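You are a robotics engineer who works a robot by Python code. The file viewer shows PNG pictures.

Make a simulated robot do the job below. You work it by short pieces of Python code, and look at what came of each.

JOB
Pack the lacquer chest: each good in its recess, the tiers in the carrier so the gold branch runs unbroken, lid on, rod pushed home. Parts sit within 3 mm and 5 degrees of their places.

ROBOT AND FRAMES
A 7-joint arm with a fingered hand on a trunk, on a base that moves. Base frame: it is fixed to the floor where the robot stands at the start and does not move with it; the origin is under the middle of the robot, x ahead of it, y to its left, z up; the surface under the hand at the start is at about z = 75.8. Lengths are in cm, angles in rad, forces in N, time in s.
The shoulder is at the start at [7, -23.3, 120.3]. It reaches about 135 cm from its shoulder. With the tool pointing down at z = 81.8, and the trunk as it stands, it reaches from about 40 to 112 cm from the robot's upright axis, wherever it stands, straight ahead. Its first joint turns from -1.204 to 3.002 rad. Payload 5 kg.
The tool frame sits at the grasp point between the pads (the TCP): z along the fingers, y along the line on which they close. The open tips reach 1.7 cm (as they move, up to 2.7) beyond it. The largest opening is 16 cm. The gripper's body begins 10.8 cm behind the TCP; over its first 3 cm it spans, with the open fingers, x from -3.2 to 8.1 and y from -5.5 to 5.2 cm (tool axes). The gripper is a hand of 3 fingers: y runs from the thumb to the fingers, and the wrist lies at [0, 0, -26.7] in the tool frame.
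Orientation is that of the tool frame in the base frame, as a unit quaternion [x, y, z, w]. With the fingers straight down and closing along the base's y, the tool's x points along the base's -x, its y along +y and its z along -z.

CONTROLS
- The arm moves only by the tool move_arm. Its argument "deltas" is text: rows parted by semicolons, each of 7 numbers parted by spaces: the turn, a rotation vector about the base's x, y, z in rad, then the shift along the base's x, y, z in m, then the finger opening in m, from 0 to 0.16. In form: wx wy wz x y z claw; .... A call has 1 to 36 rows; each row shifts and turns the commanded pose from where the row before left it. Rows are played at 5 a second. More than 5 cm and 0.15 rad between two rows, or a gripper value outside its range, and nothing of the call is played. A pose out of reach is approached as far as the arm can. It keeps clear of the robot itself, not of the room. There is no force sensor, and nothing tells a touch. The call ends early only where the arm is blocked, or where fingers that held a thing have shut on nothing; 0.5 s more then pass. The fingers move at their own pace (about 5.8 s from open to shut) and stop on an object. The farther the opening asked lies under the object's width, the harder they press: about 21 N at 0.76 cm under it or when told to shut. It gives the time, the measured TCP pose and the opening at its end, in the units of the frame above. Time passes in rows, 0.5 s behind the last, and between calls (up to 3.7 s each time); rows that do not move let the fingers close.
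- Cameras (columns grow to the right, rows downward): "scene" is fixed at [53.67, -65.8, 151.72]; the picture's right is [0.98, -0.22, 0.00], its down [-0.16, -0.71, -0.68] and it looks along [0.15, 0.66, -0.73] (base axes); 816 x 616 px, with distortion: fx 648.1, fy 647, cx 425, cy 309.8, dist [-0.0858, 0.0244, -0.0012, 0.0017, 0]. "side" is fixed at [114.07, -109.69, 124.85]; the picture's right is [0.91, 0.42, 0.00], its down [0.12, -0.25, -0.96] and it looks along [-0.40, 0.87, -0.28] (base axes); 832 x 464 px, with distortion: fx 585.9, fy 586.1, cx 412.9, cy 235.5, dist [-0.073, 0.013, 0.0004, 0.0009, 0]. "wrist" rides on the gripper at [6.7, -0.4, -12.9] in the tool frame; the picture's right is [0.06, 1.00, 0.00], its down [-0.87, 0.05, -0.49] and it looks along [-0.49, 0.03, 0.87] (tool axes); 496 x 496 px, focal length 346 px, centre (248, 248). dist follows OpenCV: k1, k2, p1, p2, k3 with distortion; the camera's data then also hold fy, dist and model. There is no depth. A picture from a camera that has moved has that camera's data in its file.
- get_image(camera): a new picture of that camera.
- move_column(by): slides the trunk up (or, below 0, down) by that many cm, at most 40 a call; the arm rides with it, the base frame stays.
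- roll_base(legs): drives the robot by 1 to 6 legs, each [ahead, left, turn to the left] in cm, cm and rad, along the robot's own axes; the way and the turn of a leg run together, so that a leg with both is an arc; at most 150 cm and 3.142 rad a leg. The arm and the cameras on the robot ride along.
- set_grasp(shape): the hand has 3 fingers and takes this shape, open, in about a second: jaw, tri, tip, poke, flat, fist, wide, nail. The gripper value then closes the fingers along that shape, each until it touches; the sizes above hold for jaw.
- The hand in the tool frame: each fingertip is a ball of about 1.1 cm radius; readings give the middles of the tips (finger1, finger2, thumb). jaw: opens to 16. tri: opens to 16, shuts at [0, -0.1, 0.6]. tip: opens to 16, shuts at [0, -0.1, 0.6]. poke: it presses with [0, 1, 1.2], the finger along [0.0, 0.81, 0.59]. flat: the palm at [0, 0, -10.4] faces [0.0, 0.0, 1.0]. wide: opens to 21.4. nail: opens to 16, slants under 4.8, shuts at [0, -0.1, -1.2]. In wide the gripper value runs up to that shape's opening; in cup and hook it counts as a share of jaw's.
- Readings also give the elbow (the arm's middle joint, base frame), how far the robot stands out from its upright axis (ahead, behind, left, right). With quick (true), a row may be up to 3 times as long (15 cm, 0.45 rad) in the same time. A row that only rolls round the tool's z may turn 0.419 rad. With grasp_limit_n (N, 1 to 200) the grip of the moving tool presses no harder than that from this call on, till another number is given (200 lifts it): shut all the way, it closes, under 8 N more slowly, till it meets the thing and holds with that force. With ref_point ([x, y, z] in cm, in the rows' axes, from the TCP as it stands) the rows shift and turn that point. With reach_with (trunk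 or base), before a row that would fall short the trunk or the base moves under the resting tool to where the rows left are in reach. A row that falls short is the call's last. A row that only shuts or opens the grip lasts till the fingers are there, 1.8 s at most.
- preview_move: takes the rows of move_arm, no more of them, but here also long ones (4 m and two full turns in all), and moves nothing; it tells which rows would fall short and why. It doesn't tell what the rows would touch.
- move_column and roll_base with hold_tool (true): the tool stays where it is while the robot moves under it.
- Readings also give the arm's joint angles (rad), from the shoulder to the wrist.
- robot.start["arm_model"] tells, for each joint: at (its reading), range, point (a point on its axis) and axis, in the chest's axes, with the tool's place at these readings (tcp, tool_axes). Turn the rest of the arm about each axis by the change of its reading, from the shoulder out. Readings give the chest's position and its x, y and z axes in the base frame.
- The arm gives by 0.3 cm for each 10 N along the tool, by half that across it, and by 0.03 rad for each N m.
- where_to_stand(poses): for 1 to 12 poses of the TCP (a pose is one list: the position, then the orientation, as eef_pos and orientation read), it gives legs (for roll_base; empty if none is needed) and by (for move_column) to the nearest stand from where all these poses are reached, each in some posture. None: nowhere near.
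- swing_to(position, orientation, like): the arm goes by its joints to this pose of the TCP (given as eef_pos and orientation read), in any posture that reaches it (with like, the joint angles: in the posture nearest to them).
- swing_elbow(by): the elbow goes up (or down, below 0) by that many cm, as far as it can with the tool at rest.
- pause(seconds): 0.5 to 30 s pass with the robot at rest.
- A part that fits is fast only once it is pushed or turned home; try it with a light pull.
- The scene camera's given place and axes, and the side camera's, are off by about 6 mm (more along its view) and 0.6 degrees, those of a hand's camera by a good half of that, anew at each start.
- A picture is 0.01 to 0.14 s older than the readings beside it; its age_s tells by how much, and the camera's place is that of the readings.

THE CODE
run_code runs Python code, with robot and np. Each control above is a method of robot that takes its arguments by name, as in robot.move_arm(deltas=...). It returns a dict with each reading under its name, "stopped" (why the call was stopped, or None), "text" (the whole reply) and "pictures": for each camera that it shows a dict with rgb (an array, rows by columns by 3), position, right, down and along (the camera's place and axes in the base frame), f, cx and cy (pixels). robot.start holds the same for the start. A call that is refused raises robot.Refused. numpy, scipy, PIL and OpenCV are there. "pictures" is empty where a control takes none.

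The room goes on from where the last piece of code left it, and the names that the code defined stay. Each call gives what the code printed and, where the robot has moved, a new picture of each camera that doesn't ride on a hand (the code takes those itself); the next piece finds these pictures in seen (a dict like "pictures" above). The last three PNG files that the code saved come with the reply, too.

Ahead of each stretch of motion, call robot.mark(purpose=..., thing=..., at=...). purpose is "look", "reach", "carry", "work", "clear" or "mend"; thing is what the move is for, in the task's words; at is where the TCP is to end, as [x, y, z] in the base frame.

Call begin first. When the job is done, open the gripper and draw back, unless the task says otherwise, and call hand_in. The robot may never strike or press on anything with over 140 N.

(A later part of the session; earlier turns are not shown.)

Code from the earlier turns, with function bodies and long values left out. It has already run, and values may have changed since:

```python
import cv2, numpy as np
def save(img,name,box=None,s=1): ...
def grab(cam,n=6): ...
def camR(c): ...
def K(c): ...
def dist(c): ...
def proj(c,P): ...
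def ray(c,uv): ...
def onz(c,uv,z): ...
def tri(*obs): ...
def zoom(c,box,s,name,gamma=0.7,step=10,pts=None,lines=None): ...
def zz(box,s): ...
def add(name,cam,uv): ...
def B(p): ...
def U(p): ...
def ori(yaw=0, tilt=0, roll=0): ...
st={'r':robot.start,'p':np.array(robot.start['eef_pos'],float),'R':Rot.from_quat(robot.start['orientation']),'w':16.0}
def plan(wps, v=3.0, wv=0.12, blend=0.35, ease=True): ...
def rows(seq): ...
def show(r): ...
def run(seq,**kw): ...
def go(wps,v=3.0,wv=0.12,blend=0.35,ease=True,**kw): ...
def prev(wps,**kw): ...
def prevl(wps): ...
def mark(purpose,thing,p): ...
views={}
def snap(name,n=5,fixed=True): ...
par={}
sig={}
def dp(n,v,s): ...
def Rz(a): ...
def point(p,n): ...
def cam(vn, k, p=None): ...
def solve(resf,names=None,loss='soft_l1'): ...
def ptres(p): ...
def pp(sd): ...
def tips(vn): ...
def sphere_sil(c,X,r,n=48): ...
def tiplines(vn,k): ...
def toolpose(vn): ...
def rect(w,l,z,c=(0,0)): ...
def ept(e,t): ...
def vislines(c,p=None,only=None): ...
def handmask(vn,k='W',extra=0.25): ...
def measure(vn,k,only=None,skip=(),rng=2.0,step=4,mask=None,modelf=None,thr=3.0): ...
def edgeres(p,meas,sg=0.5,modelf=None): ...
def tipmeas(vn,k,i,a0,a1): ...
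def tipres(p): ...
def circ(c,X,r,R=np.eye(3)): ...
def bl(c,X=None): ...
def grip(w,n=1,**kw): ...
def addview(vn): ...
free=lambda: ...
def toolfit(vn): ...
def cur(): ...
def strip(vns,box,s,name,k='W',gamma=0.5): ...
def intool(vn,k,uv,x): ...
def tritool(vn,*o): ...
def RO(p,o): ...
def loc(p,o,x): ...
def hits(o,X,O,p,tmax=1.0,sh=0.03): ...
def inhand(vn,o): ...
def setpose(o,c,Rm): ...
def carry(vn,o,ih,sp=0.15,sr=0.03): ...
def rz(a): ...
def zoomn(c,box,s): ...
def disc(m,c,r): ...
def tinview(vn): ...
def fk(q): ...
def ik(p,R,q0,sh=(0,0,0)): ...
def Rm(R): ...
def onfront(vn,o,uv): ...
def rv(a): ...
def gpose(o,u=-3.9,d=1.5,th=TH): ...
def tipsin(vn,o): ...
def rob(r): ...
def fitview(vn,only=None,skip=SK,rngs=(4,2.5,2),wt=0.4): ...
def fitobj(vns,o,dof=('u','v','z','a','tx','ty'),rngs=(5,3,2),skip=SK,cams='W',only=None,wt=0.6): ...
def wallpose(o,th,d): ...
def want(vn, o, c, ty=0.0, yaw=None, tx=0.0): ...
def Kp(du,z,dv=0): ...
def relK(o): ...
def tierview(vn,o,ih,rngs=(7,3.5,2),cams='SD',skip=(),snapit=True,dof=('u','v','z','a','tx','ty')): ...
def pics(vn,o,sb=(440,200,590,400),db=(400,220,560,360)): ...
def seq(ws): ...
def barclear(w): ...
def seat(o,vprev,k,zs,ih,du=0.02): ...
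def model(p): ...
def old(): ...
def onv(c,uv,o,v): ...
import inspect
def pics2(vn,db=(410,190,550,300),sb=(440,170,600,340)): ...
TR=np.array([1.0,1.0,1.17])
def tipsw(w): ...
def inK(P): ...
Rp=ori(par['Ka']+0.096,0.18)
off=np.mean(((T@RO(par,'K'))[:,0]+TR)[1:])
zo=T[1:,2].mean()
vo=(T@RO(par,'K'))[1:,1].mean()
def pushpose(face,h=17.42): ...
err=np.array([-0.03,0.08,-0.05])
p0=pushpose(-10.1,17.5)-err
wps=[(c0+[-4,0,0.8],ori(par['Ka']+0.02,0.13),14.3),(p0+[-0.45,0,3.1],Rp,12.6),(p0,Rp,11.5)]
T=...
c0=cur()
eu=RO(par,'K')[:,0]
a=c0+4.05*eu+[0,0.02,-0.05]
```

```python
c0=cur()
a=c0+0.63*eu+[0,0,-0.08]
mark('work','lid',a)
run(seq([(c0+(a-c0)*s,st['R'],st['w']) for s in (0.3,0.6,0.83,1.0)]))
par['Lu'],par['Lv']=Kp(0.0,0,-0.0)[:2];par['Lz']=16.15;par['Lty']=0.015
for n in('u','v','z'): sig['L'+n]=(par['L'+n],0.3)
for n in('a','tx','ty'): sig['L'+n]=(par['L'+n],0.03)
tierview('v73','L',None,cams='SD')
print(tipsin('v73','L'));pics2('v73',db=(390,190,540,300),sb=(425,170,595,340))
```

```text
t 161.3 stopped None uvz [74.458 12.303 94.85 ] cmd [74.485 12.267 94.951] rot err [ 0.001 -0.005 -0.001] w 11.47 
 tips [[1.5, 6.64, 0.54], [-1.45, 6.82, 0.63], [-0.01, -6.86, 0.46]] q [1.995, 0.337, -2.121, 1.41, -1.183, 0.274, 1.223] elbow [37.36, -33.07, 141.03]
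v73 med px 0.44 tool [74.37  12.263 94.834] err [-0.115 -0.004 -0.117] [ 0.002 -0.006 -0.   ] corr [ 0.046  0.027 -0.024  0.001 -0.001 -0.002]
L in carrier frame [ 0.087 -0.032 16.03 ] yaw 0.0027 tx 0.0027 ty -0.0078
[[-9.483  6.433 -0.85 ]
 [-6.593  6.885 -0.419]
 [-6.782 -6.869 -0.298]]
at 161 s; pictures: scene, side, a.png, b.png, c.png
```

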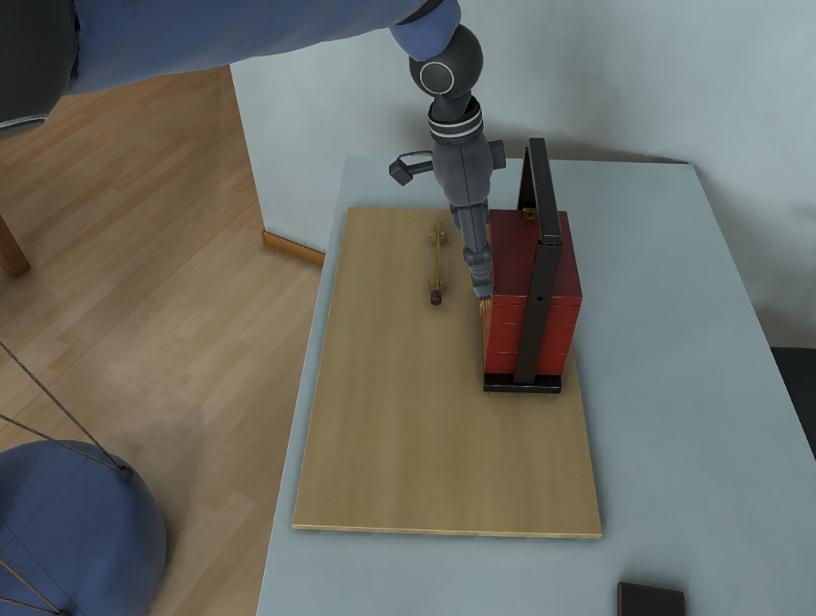

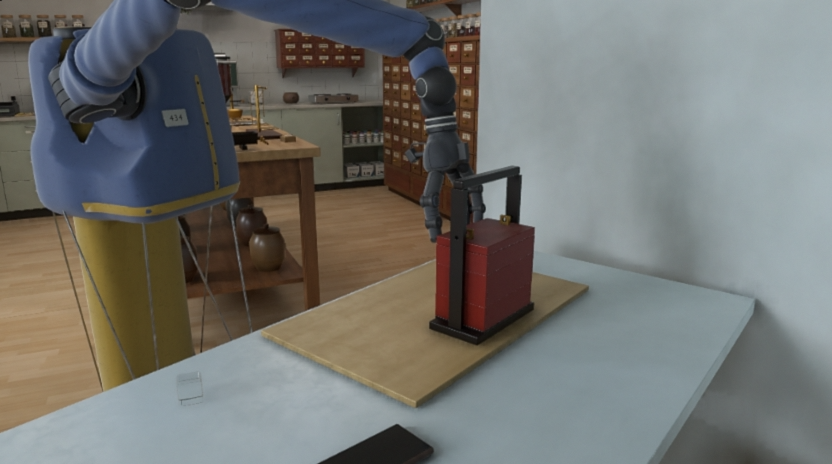

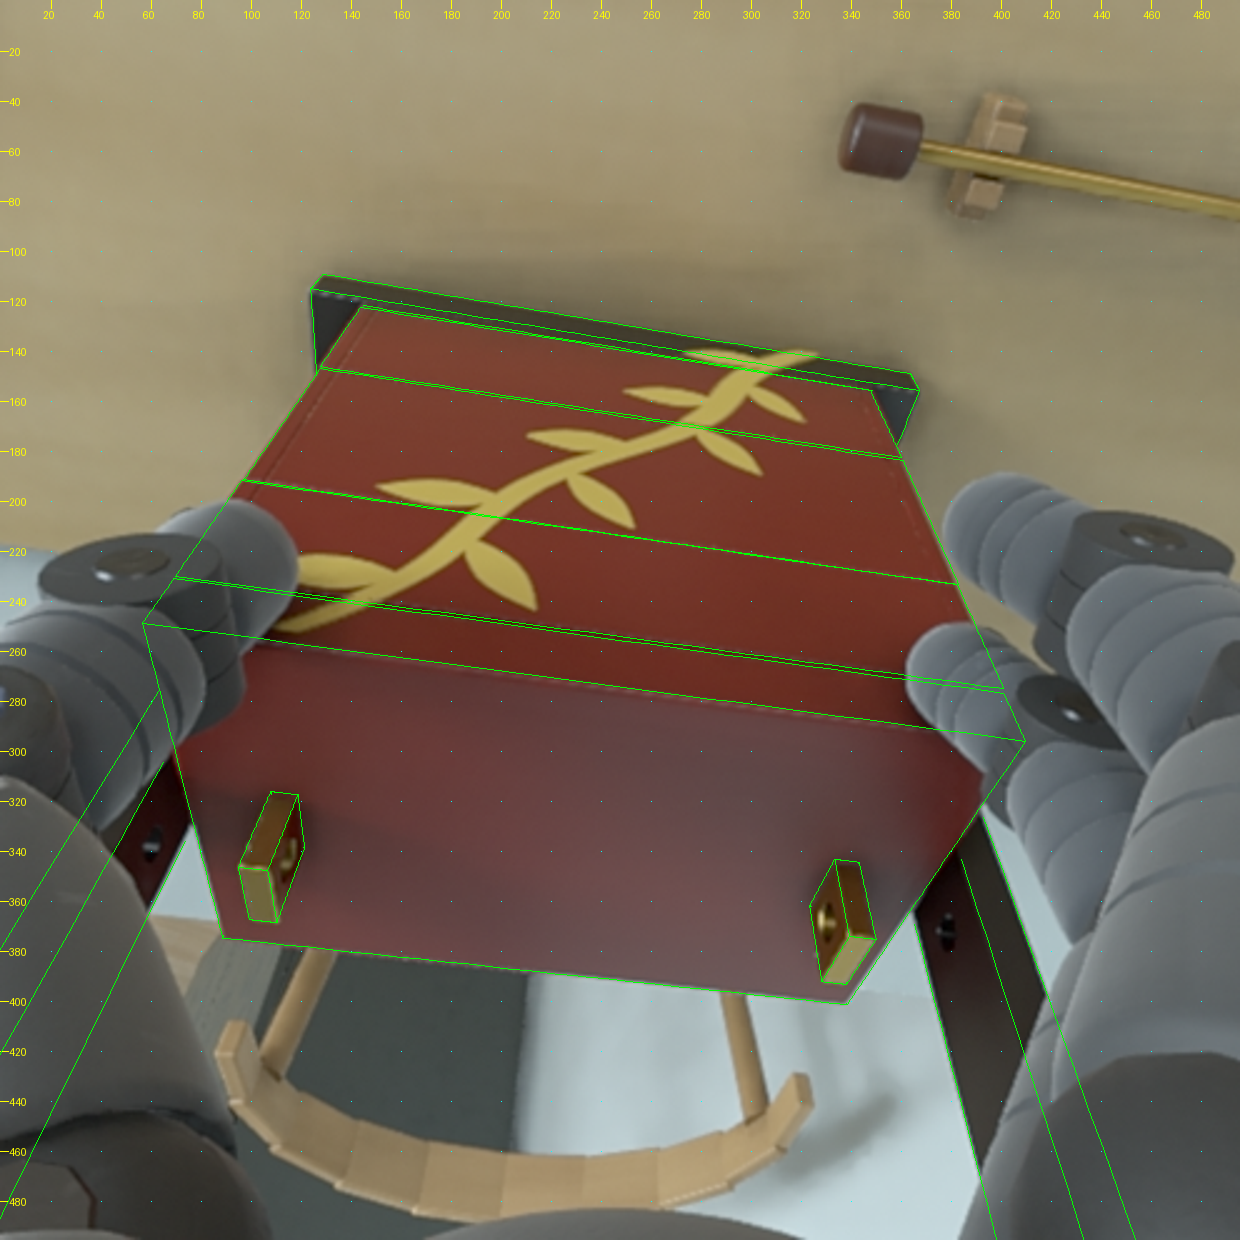

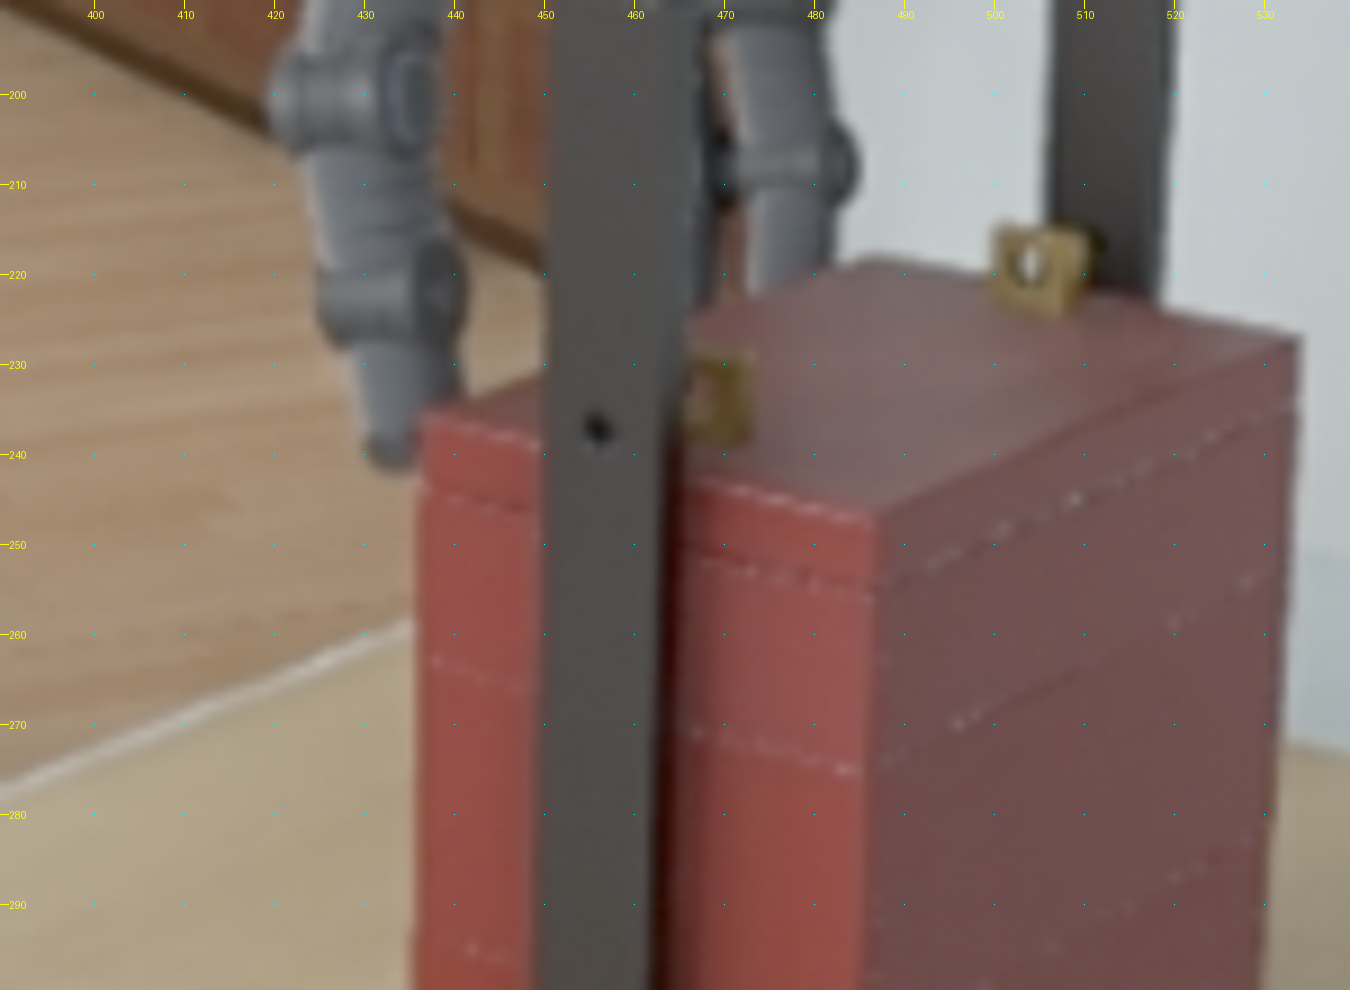

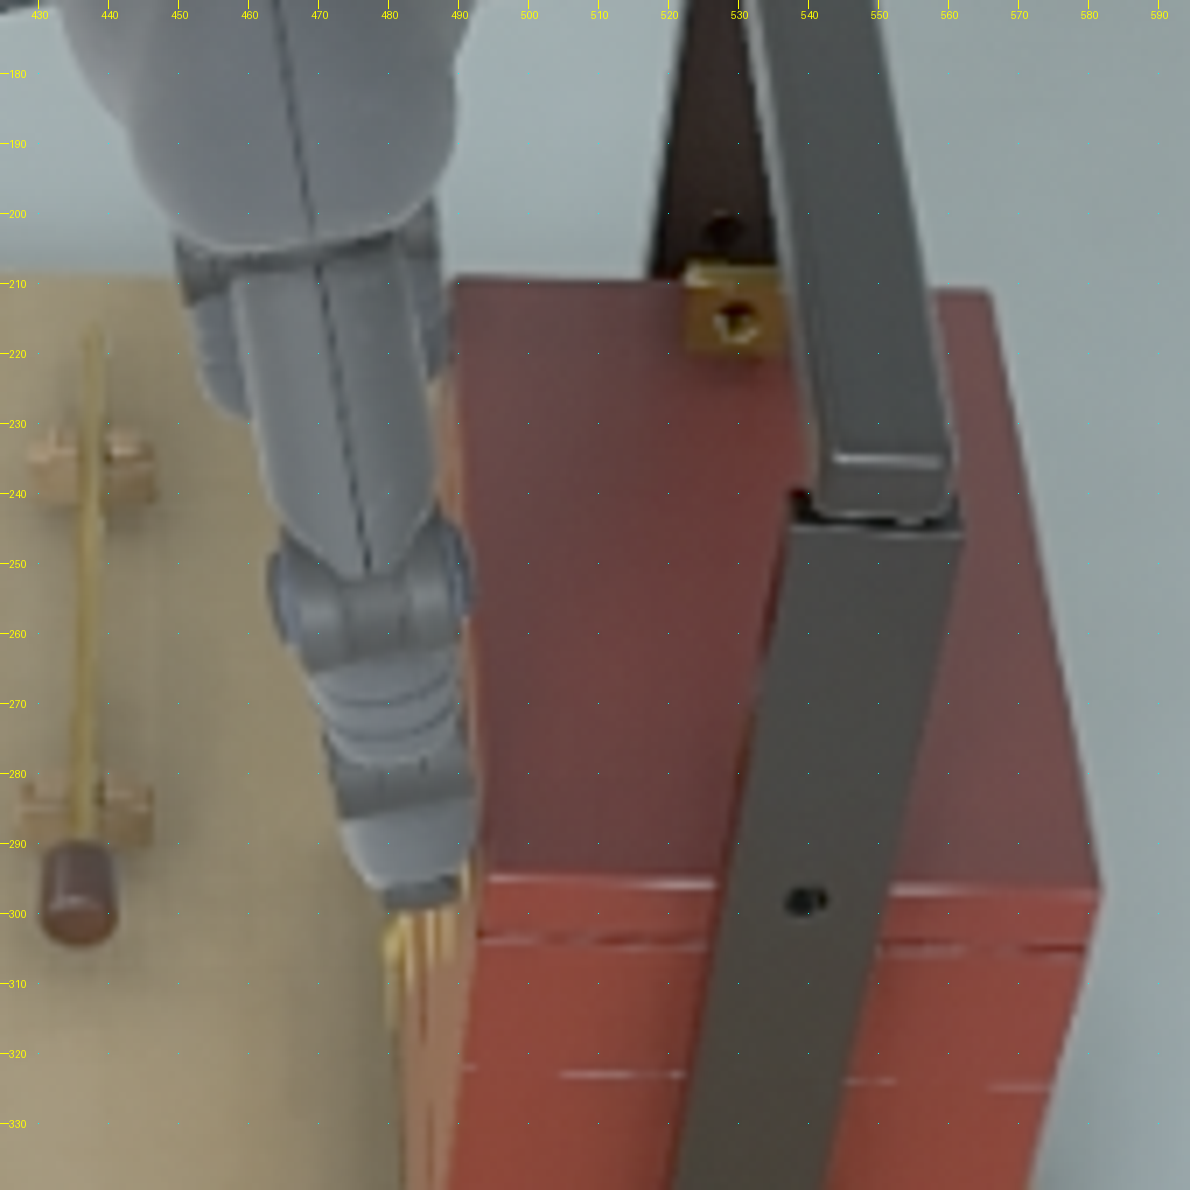

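```python
from scipy.ndimage import map_coordinates, gaussian_filter1d
from scipy.optimize import least_squares
for vn,V in views.items():
    try:
        c=cam(vn,'W');q=proj(c,np.array([[69.3,18,78.75],[69.5,38.9,78.75]]))
        print(vn,round(V['r'].get('opening',V['r'].get('gripper',-1)),1) if False else '',np.round(q).astype(int).tolist(),round(float(np.linalg.norm(c['position']-[69.3,18,78.75]))),np.round(V['r']['fingertips'][0],1),end=' | ')
    except Exception as e: print(vn,'x',end=' | ')
print(views['v73']['r'].keys())
```

```text
v0  [[150, 88], [326, 150]] 43 [1.5 8.9 0.7] | v1  [[256, 293], [392, 308]] 51 [1.5 9.1 0.6] | v2  [[275, 404], [259, 500]] 42 [1.4 4.  0.6] | v3  [[411, 493], [355, 592]] 36 [1.5 3.6 0.6] | v4  [[411, 494], [354, 593]] 37 [1.5 2.2 0.6] | v5  [[604, 359], [873, 373]] 37 [1.5 2.2 0.6] | v6  [[629, 372], [916, 387]] 36 [1.5 2.2 0.6] | v7  [[639, 381], [934, 396]] 36 [1.5 2.2 0.6] | v8  [[641, 385], [937, 400]] 36 [1.5 2.2 0.6] | v9  [[640, 384], [936, 400]] 36 [1.5 2.2 0.6] | v10  [[647, 391], [947, 406]] 36 [1.5 2.2 0.6] | v11  [[651, 391], [951, 406]] 36 [1.5 3.3 0.5] | v12  [[565, 317], [802, 330]] 39 [1.4 3.8 0.6] | v13  [[786, 146], [1162, 175]] 32 [1.4 6.8 0.7] | v14  [[906, 151], [1363, 180]] 31 [1.5 5.8 0.7] | v15  [[322, 336], [613, 350]] 25 [1.4 5.7 0.7] | v16  [[325, 358], [633, 373]] 24 [1.4 5.7 0.7] | v17  [[323, 363], [635, 378]] 24 [1.4 5.7 0.7] | v18  [[327, 367], [644, 381]] 24 [1.4 5.7 0.7] | v19  [[330, 368], [649, 381]] 24 [1.5 6.  0.7] | v20  [[315, 313], [576, 326]] 27 [1.4 6.3 0.6] | v21  [[1263, -57], [1820, 1]] 35 [1.5 4.1 0.6] | v22  [[1297, -64], [1867, -7]] 35 [1.5 3.  0.6] | v23  [[10, 335], [327, 351]] 28 [1.5 3.  0.6] | v24  [[-1, 348], [331, 364]] 27 [1.5 3.  0.6] | v25  [[-7, 355], [334, 371]] 27 [1.5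 3.  0.6] | v26  [[-9, 355], [333, 371]] 27 [1.5 3.7 0.6] | v27  [[79, 289], [326, 302]] 32 [1.4 4.5 0.6] | v28  [[78, 285], [326, 299]] 32 [ 1.5 11.4 -0.8] | v29  [[292, 264], [500, 275]] 34 [ 1.6 10.   0. ] | v30  [[304, 294], [545, 309]] 30 [ 1.5 10.1  0.1] | v31  [[304, 294], [544, 310]] 30 [1.5 9.5 0.4] | v32  [[305, 235], [533, 251]] 31 [1.5 7.9 0.7] | v33  [[305, 235], [534, 251]] 31 [1.5 7.9 0.7] | v34  [[46, 284], [128, 474]] 25 [1.5 2.1 0.6] | v35  [[46, 284], [128, 476]] 25 [1.6 1.2 0.6] | v36  [[59, 276], [134, 464]] 26 [1.6 1.2 0.6] | v37  [[249, 267], [235, 446]] 24 [1.6 1.2 0.6] | v38  [[380, 309], [320, 495]] 22 [1.6 1.2 0.6] | v39  [[377, 311], [319, 494]] 22 [1.6 1.2 0.6] | v40  [[378, 318], [318, 504]] 22 [1.6 1.2 0.6] | v41  [[377, 318], [318, 502]] 22 [1.6 1.2 0.6] | v42  [[378, 321], [318, 505]] 21 [1.5 1.8 0.6] | v43  [[83, 441], [111, 538]] 42 [1.5 2.1 0.6] | v44  [[93, 424], [118, 522]] 42 [1.5 1.1 0.6] | v45  [[265, 234], [246, 401]] 28 [1.5 1.1 0.6] | v46  [[370, 266], [320, 436]] 27 [1.5 1.1 0.6] | v47  [[371, 266], [320, 437]] 27 [1.5 1.1 0.6] | v48  [[374, 269], [323, 444]] 26 [1.5 1.1 0.6] | v49  [[372, 271], [321, 445]] 26 [1.6 1.8 0.5] | v50  [[-161, -252], [11, 271]] 24 [1.5 2.1 0.7] | v51  [[-114, -220], [28, 261]] 25 [1.5 1.2 0.5] | v52  [[276, 218], [258, 378]] 31 [1.5 1.2 0.5] | v53  [[368, 236], [328, 399]] 31 [1.5 1.2 0.5] | v54  [[368, 232], [328, 394]] 31 [1.5 1.2 0.5] | v55  [[368, 237], [328, 399]] 30 [1.5 1.2 0.5] | v56  [[367, 235], [327, 397]] 30 [1.5 1.2 0.5] | v57  [[368, 235], [328, 397]] 30 [1.5 1.9 0.6] | v58  [[-229, -191], [402, -133]] 24 [1.5 8.3 0.6] | v59  [[-357, -242], [447, -167]] 22 [1.5 8.3 0.6] | v60  [[-366, -253], [450, -178]] 22 [1.4 7.9 0.8] | v61  [[-337, -239], [454, -167]] 22 [1.5 7.3 0.7] | v62  [[-271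, -201], [429, -138]] 23 [1.5 7.3 0.7] | v63  [[322, 61], [572, 78]] 32 [1.5 7.3 0.5] | v64  [[331, 13], [602, 33]] 32 [1.5 7.3 0.5] | v65  [[332, 17], [602, 38]] 32 [1.5 7.3 0.5] | v66  [[331, 22], [598, 42]] 32 [1.5 7.3 0.5] | v67  [[331, 21], [599, 41]] 32 [1.5 7.3 0.5] | v68  [[328, 21], [595, 41]] 32 [1.5 7.3 0.5] | v69  [[330, 19], [598, 39]] 32 [1.5 7.3 0.5] | v70  [[330, 21], [596, 41]] 32 [1.5 8.3 0.6] | v71  [[324, 119], [562, 160]] 30 [1.6 6.6 0.6] | v72  [[339, 64], [600, 112]] 29 [1.5 6.6 0.5] | v73  [[343, 55], [608, 104]] 29 [1.5 6.6 0.5] | dict_keys(['stopped', 'text', 'clock', 'eef_pos', 'orientation', 'width', 'shape', 'fingertips', 'joint angles', 'elbow', "joints allow a turn about the tool's z of", 'trunk travel left (down, up)', 'robot x, y, heading', 'stands out', 'chest position', 'chest axes'])
at 161 s; pictures: none, as the robot has not moved
```

```python
def samp(img,q): return np.stack([map_coordinates(np.asarray(img,float)[...,k],[q[...,1],q[...,0]],order=1,mode='nearest') for k in range(3)],-1)
def perp(d):
    a=np.cross(d,[0,0,1.]);a/=np.linalg.norm(a);return a,np.cross(a,d)
from scipy.spatial import ConvexHull
def knobpts(J,d,kr,kl,ch=0.12):
    a,b=perp(d);t=np.linspace(0,2*np.pi,48,endpoint=False);ring=np.outer(np.cos(t),a)+np.outer(np.sin(t),b)
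    return np.vstack([J+ring*(kr-ch),J-d*ch+ring*kr,J-d*(kl-ch)+ring*kr,J-d*kl+ring*(kr-ch)])
def rodlines(c,J,d,kr=None,kl=None,L=None,r=None):
    kr=kr or rod['kr'];kl=kl or rod['kl'];L=L or rod['L'];r=r or rod['r']
    q=proj(c,knobpts(J,d,kr,kl));h=ConvexHull(q).vertices;out=[q[np.r_[h,h[0]]]]
    n=np.cross(d,J-c['position']);n/=np.linalg.norm(n);s=np.linspace(0,L-0.7,12)
    out.append(proj(c,np.vstack([J+np.outer(s,d)+n*r,[J+L*d],J+np.outer(s[::-1],d)-n*r])))
    return out
def knobmeas(c,J,d,kr,kl,rng=3):
    q=proj(c,knobpts(J,d,kr,kl));h=ConvexHull(q).vertices;P=q[np.r_[h,h[0]]]
    s=np.r_[0,np.cumsum(np.linalg.norm(np.diff(P,axis=0),axis=1))];out=[]
    for x in np.linspace(0,s[-1],50,endpoint=False):
        i=np.searchsorted(s,x,'right')-1;t=P[i+1]-P[i];t/=np.linalg.norm(t);p=P[i]+t*(x-s[i]);n=np.array([t[1],-t[0]])
        if n@(p-q.mean(0))<0:n=-n
        o=np.arange(-rng,rng+.01,0.1);g=gaussian_filter1d(samp(c['rgb'],p+np.outer(o,n))[:,1],4,order=1,mode='nearest');j=np.argmax(g)
        if 1<j<len(o)-2 and g[j]>0.8: out.append((p+o[j]*n,n))
    return out
def shaftmeas(c,J,d,ss,r=0.29,rng=3):
    out=[];n3=np.cross(d,J-c['position']);n3/=np.linalg.norm(n3)
    H,W=c['rgb'].shape[:2]
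    for s in ss:
        p,p2,e=proj(c,[J+s*d,J+(s+.5)*d,J+s*d+n3*r])
        if not(8<p[0]<W-8 and 8<p[1]<H-8): continue
        t=(p2-p)/np.linalg.norm(p2-p);n=np.array([t[1],-t[0]]);hw=abs((e-p)@n)
        o=np.arange(-rng-hw,rng+hw+.01,0.1);I=np.mean([samp(c['rgb'],p+k*t+np.outer(o,n)) for k in(-1.5,0,1.5)],0)
        y=1-I[:,2]/(I[:,:2].mean(1)+8);g=gaussian_filter1d(y,4,order=1,mode='nearest')
        a=np.argmax(np.where(abs(o+hw)<rng,g,-9));b=np.argmin(np.where(abs(o-hw)<rng,g,9))
        if g[a]>0.003 and g[b]<-0.003 and o[b]>o[a]: out.append((s,p+n*(o[a]+o[b])/2,n,(o[b]-o[a])/2/hw*r))
    return out
def lineres(c,J,d,m): return np.array([(proj(c,J+s*d)[0]-p)@n for s,p,n,w in m])
def dirv(a,p): return np.array([-np.sin(a)*np.cos(p),np.cos(a)*np.cos(p),np.sin(p)])
x=np.array([69.3,19.3,78.75,-0.011,0,0.95,2.15])
VN=['v0','v15','v20','v27','v28','v63','v71','v72','v73','v64']
for it in range(3):
    J,d=x[:3],dirv(*x[3:5])
    K={vn:knobmeas(cam(vn,'W'),J,d,*x[5:7],rng=(5,3,2)[it]) for vn in VN}
    Sx={vn:shaftmeas(cam(vn,'W'),J,d,np.r_[0.6,1.0,np.arange(4.5,13.5,0.7),17,17.7,18.3]) for vn in VN+['v23']}
    C={vn:cam(vn,'W') for vn in VN+['v23']}
    def f(x):
        J,d=x[:3],dirv(*x[3:5]);o=[];kp=knobpts(J,d,*x[5:7])
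        for vn in K:
            q=proj(C[vn],kp);o+=[np.max((q-p)@n) for p,n in K[vn]]
        for vn in Sx: o+=list(lineres(C[vn],J,d,Sx[vn]))
        return np.array(o)
    s=least_squares(f,x,loss='soft_l1',f_scale=0.4);x=s.x;print(x,np.median(abs(s.fun)))
print({vn:(len(K.get(vn,[])),len(Sx[vn]),round(float(np.median([m[3] for m in Sx[vn]])),3),round(float(np.median(lineres(C[vn],x[:3],dirv(*x[3:5]),Sx[vn]))),2)) for vn in Sx if len(Sx[vn])})
rod=dict(J=x[:3].copy(),d=dirv(*x[3:5]),kr=x[5],kl=x[6],L=38.91-x[1],r=0.29)
zoom(views['v28']['W'],(50,250,350,340),5,'a.png',lines=rodlines(C['v28'],rod['J'],rod['d']))
zoom(views['v23']['W'],(240,320,350,385),12,'b.png',gamma=1)
zoom(views['v54']['D'],(400,130,520,260),9,'c.png',gamma=0.6)
```

```text
[69.353 19.606 78.667 -0.012 -0.006  0.854  0.24 ] 0.3502295652864701
[69.341 19.63  78.693 -0.014 -0.01   0.838  0.47 ] 0.33252810789234677
[69.341 19.628 78.685 -0.013 -0.008  0.851  0.576] 0.2774278617343134
{'v0': (25, 18, 0.377, -0.23), 'v15': (31, 2, 0.241, 0.09), 'v20': (33, 2, 0.216, -0.71), 'v27': (0, 16, 0.22, -0.24), 'v28': (28, 18, 0.225, -0.36), 'v63': (32, 14, 0.299, 0.23), 'v71': (32, 14, 0.29, -0.15), 'v72': (31, 10, 0.297, 0.04), 'v73': (31, 10, 0.3, -0.0), 'v64': (30, 11, 0.301, 0.85), 'v23': (0, 16, 0.241, 0.57)}
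at 161 s; pictures: a.png, b.png, c.png
```

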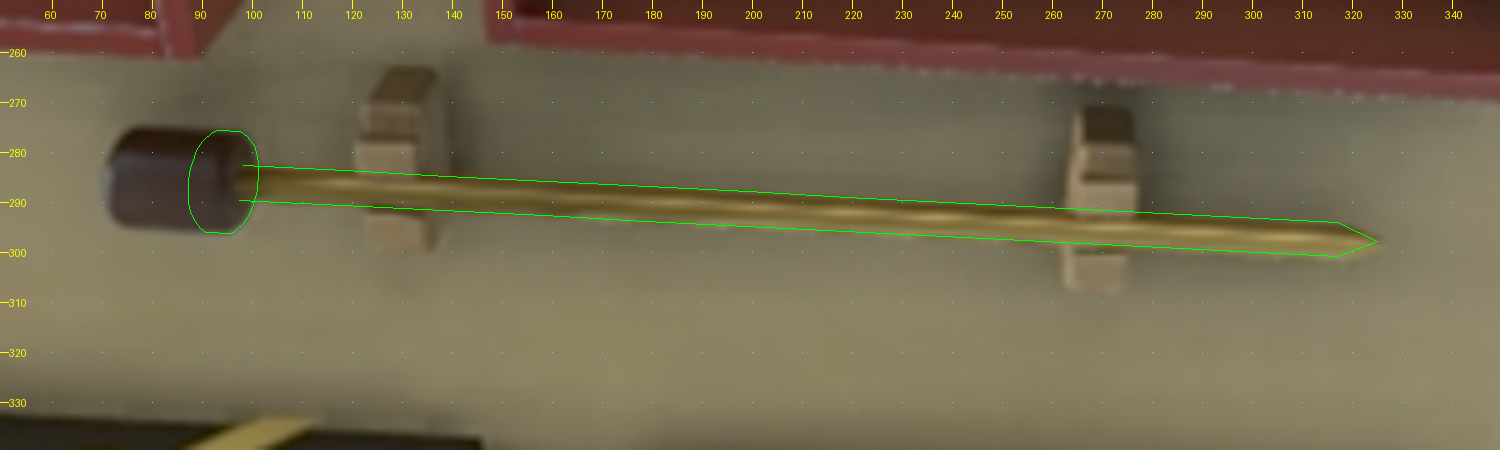

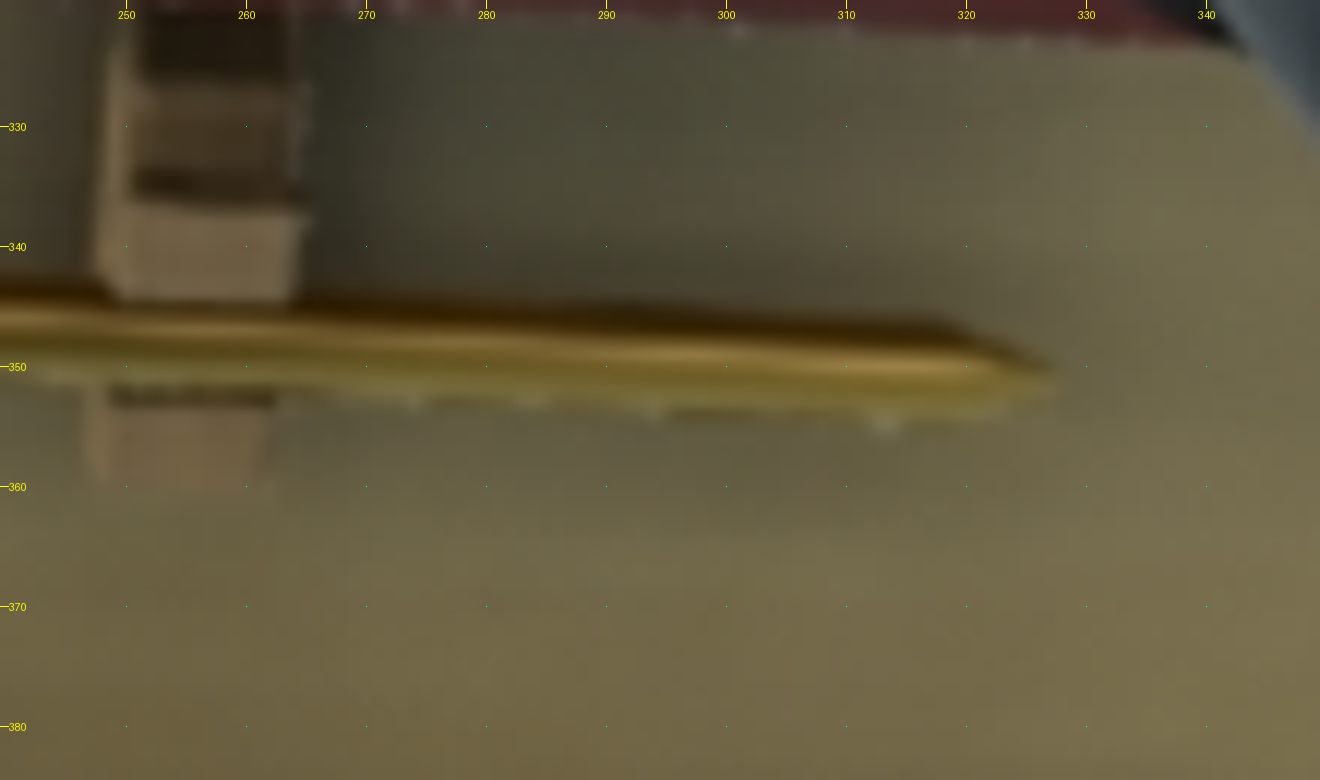

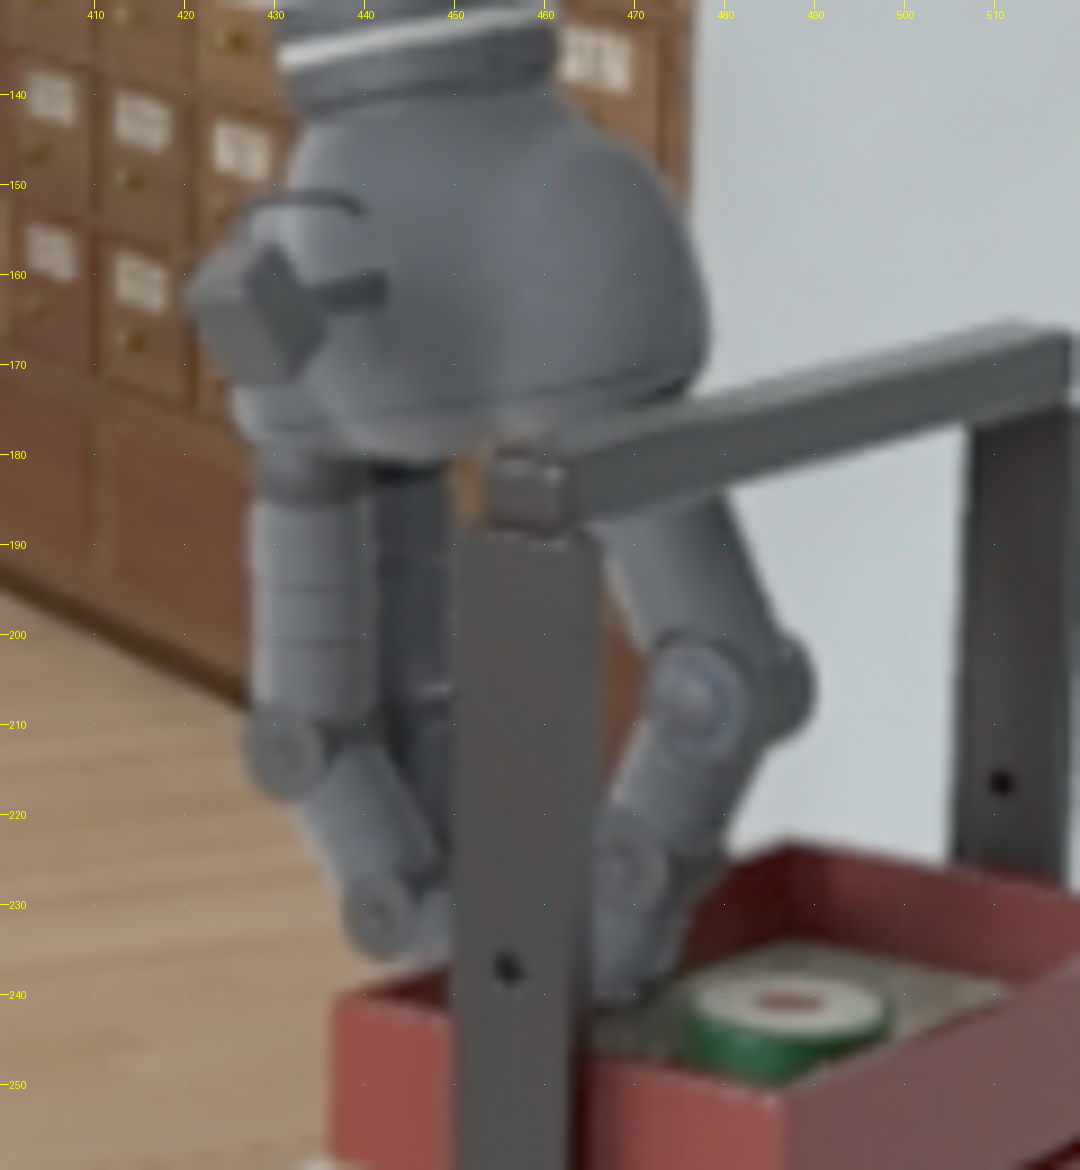

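```python
x=np.array([69.34,19.6,78.7,-0.012,0,0.85,1.72])
for it in range(3):
    J,d=x[:3],dirv(*x[3:5])
    K={vn:knobmeas(C[vn],J,d,*x[5:7],rng=(4,3,2)[it]) for vn in VN}
    Sx={vn:shaftmeas(C[vn],J,d,np.r_[0.6,1.0,np.arange(4.5,13.5,0.7),17,17.7,18.3]) for vn in VN+['v23']}
    s=least_squares(f,x,loss='soft_l1',f_scale=0.4);x=s.x;print(x,np.median(abs(s.fun)))
rod=dict(J=x[:3].copy(),d=dirv(x[3],0),kr=x[5],kl=x[6],L=38.97-x[1],r=0.3)
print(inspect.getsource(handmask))
# thumb outline in the tool's x=0 plane, from a side picture with the grip nearly shut
def toolplane(vn,k,px):
    c=cam(vn,k);p,R=toolfit(vn);r=ray(c,px);r=np.ravel(r[1] if isinstance(r,tuple) else r)
    t=((p-c['position'])@R[:,0])/(r@R[:,0]);return (c['position']+t*r-p)@R
for px in[(490,206),(478,165),(480,185),(479,226),(474,238)]: print(px,toolplane('v54','D',px))
print(st['r']["joints allow a turn about the tool's z of"])
zoom(views['v73']['W'],(320,20,440,100),10,'a.png',lines=rodlines(C['v73'],rod['J'],rod['d']))
zoom(views['v57']['W'],(0,0,496,496),2,'b.png',step=20)
zoom(views['v57']['S'],(400,100,600,300),5,'c.png')
```

```text
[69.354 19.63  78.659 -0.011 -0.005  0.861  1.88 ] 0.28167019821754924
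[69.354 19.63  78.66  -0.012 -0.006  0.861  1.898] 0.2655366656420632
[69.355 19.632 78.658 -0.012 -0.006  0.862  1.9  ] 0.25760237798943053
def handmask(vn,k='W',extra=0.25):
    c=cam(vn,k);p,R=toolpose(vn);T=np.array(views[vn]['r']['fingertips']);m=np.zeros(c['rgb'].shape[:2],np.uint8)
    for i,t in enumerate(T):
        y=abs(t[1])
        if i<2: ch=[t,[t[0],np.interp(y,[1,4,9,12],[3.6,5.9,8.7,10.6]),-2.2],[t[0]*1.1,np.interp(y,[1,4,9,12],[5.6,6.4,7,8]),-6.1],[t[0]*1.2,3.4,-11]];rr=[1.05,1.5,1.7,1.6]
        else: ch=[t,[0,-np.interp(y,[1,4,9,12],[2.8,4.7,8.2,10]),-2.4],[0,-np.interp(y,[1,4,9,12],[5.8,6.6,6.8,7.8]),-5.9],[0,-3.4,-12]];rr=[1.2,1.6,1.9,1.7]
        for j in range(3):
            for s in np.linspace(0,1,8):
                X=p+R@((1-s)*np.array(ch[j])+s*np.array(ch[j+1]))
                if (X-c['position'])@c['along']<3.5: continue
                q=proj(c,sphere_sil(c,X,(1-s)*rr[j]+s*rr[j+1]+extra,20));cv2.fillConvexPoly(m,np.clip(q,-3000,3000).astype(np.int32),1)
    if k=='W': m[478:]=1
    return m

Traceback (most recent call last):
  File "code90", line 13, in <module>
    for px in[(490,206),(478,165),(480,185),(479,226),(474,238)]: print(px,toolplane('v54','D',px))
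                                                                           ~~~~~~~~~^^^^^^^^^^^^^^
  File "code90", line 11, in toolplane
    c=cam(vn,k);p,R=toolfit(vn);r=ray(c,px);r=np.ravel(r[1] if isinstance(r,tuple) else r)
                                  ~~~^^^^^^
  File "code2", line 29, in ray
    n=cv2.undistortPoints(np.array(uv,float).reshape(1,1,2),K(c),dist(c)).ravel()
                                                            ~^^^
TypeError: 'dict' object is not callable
at 161 s; pictures: none, as the robot has not moved
```

```python
def K(c): return np.array([[c['f'],0,c['cx']],[0,c.get('fy',c['f']),c['cy']],[0,0,1.]])
for px in[(490,206),(478,165),(480,185),(479,226),(474,238)]: print(px,toolplane('v54','D',px))
print(st['r']["joints allow a turn about the tool's z of"])
zoom(views['v73']['W'],(320,20,440,100),10,'a.png',lines=rodlines(C['v73'],rod['J'],rod['d']))
zoom(views['v57']['W'],(0,0,496,496),2,'b.png',step=20)
zoom(views['v57']['S'],(400,100,600,300),5,'c.png')
```

```text
(490, 206) [ 0.    -7.258 -4.867]
(478, 165) [  0.     -6.139 -12.623]
(480, 185) [ 0.    -5.829 -8.928]
(479, 226) [ 0.    -4.027 -1.267]
(474, 238) [-0.    -2.389  0.993]
[1.92, -4.363]
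at 161 s; pictures: a.png, b.png, c.png
```

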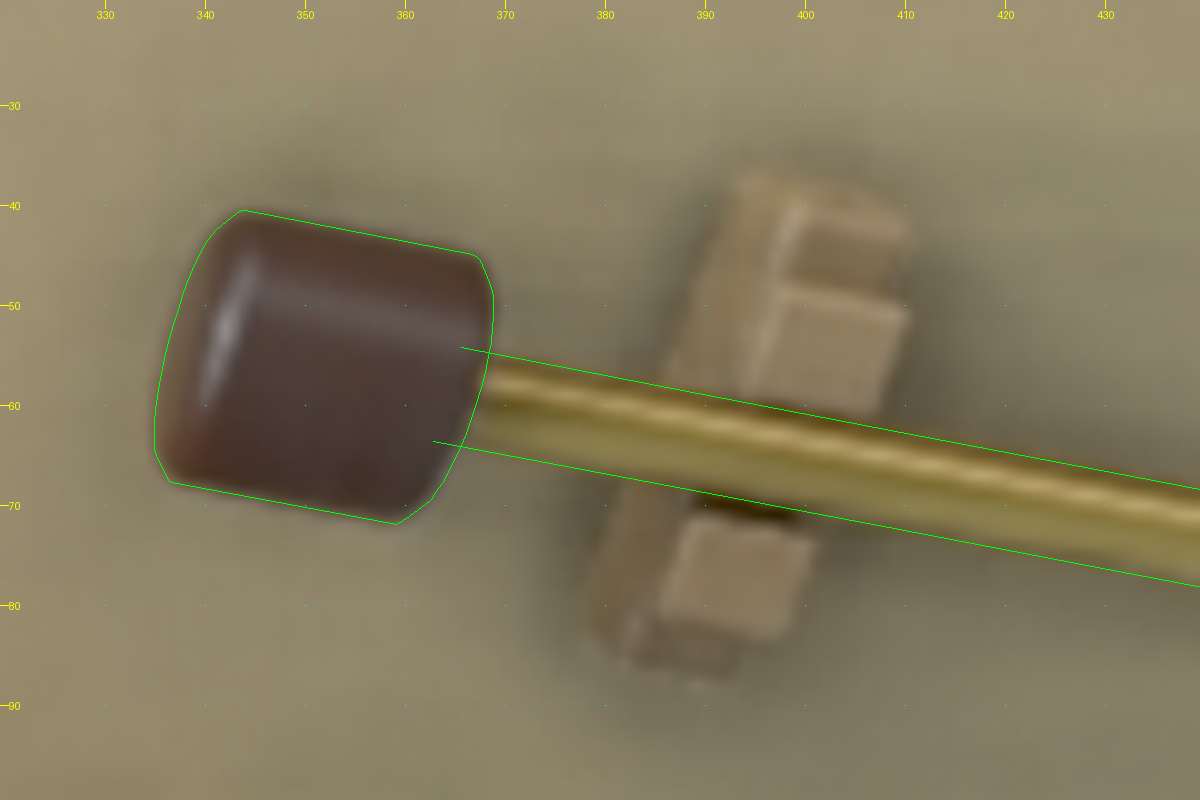

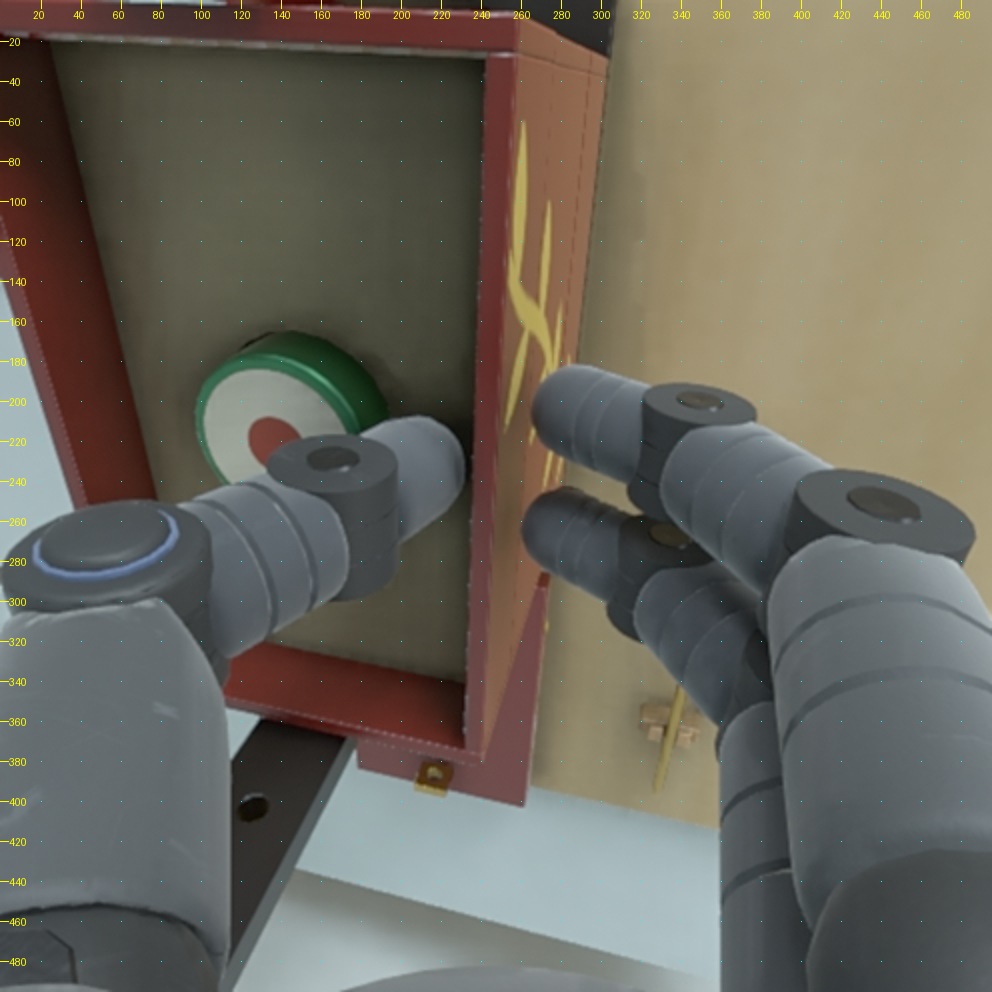

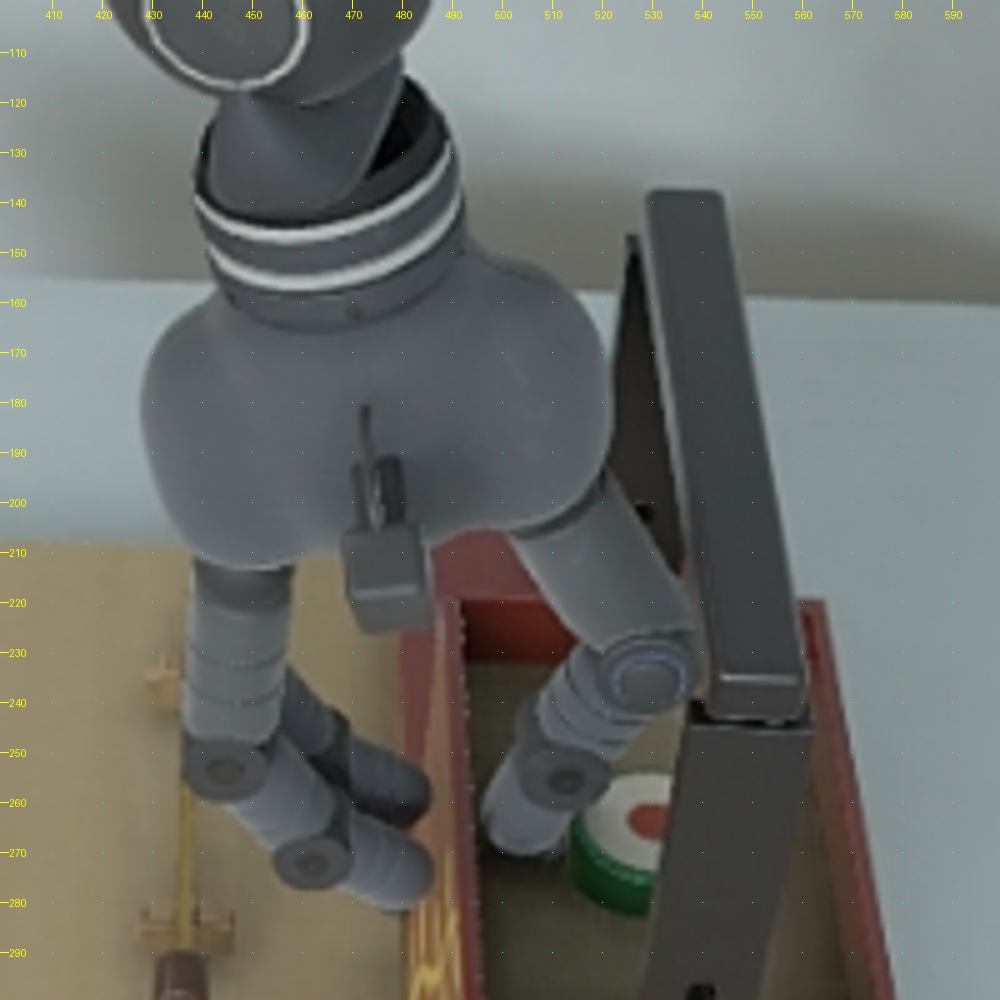

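```python
p,R=toolfit('v57');cS,cW=cam('v57','S'),cam('v57','W')
def tri2(obs):
    A=np.zeros((3,3));b=np.zeros(3)
    for c_,px in obs:
        r=np.ravel(ray(c_,px));r=r/np.linalg.norm(r);M=np.eye(3)-np.outer(r,r);A+=M;b+=M@c_['position']
    return np.linalg.solve(A,b)
for nm,s_,w_ in[('thumb mid',(528.8,235.3),(52,271)),('thumb distal',(512.8,255.5),(166,229)),('f1 mid',(444.5,253),(441,252)),('f1 distal',(461.8,272),(349,200))]:
    print(nm,(tri2([(cS,s_),(cW,w_)])-p)@R)
for px in[(538.8,227),(521.7,180),(502,208),(512,226)]: print(px,toolplane('v57','S',px))
print(views['v57']['r']['fingertips'])
PIN=np.array([-0.76,0,0.56])
def rodR(roll,pitch=0.05,psi=0.40,a=-0.012):
    # hand pose for the pinch: yawed by psi from square, leaning back by pitch, rolled about the rod
    return rv([0,0,a])*rv([0,-roll,0])*rv([pitch,0,0])*ori(np.pi/2+psi)
RgR=rodR(0.12);Pk=rod['J']-1.33*rod['d'];Pk[2]=78.67+0.1
gR=Pk-Rm(RgR)@PIN;print(gR,Rm(RgR))
for w in(2.5,1.4): print(gR+tipsw(w)@Rm(RgR).T-rod['J'])
RI=rodR(0)
H0=Kp(0,18.75,-9.75)
ev=RO(par,'K')[:,1]
pI=lambda depth:H0+ev*(depth-19.34-1.33)-Rm(RI)@PIN
prevl([(cur()+[-4,0,0.5],st['R'],8),(gR+[-1.5,0,8],RgR,3),(gR,RgR,2.5),(gR+[-1,0,6],RgR,0),(pI(-2)+[-10,0,0],RI,0),(pI(-1),RI,0),(pI(19.3),RI,0)])
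```

```text
thumb mid [ 1.467 -5.512 -5.133]
thumb distal [ 1.192 -3.068 -1.672]
f1 mid [ 2.677  5.28  -5.022]
f1 distal [ 2.592  3.73  -1.174]
(538.8, 227) [-0.    -6.834 -4.938]
(521.7, 180) [ -0.     -5.558 -12.704]
(502, 208) [-0.    -2.674 -8.859]
(512, 226) [-0.    -3.517 -5.705]
[[1.51, 1.86, 0.65], [-1.51, 1.84, 0.55], [0.01, -1.89, 0.4]]
[69.561 17.573 79.326] [[ 0.381 -0.917  0.12 ]
 [-0.925 -0.378  0.049]
 [ 0.001 -0.13  -0.992]]
[[-1.286 -4.287 -0.257]
 [-2.422 -1.532 -0.26 ]
 [ 2.516 -1.108  0.46 ]]
[[-0.782 -4.08  -0.186]
 [-1.917 -1.324 -0.189]
 [ 2.012 -1.316  0.389]]
every row is in reach
fingertips at the last pose, as now bent (base frame): [[73.2, -22.0, 95.5], [72.7, -19.1, 95.7], [86.4, -18.7, 96.0]]
at 161 s; pictures: scene, side
```

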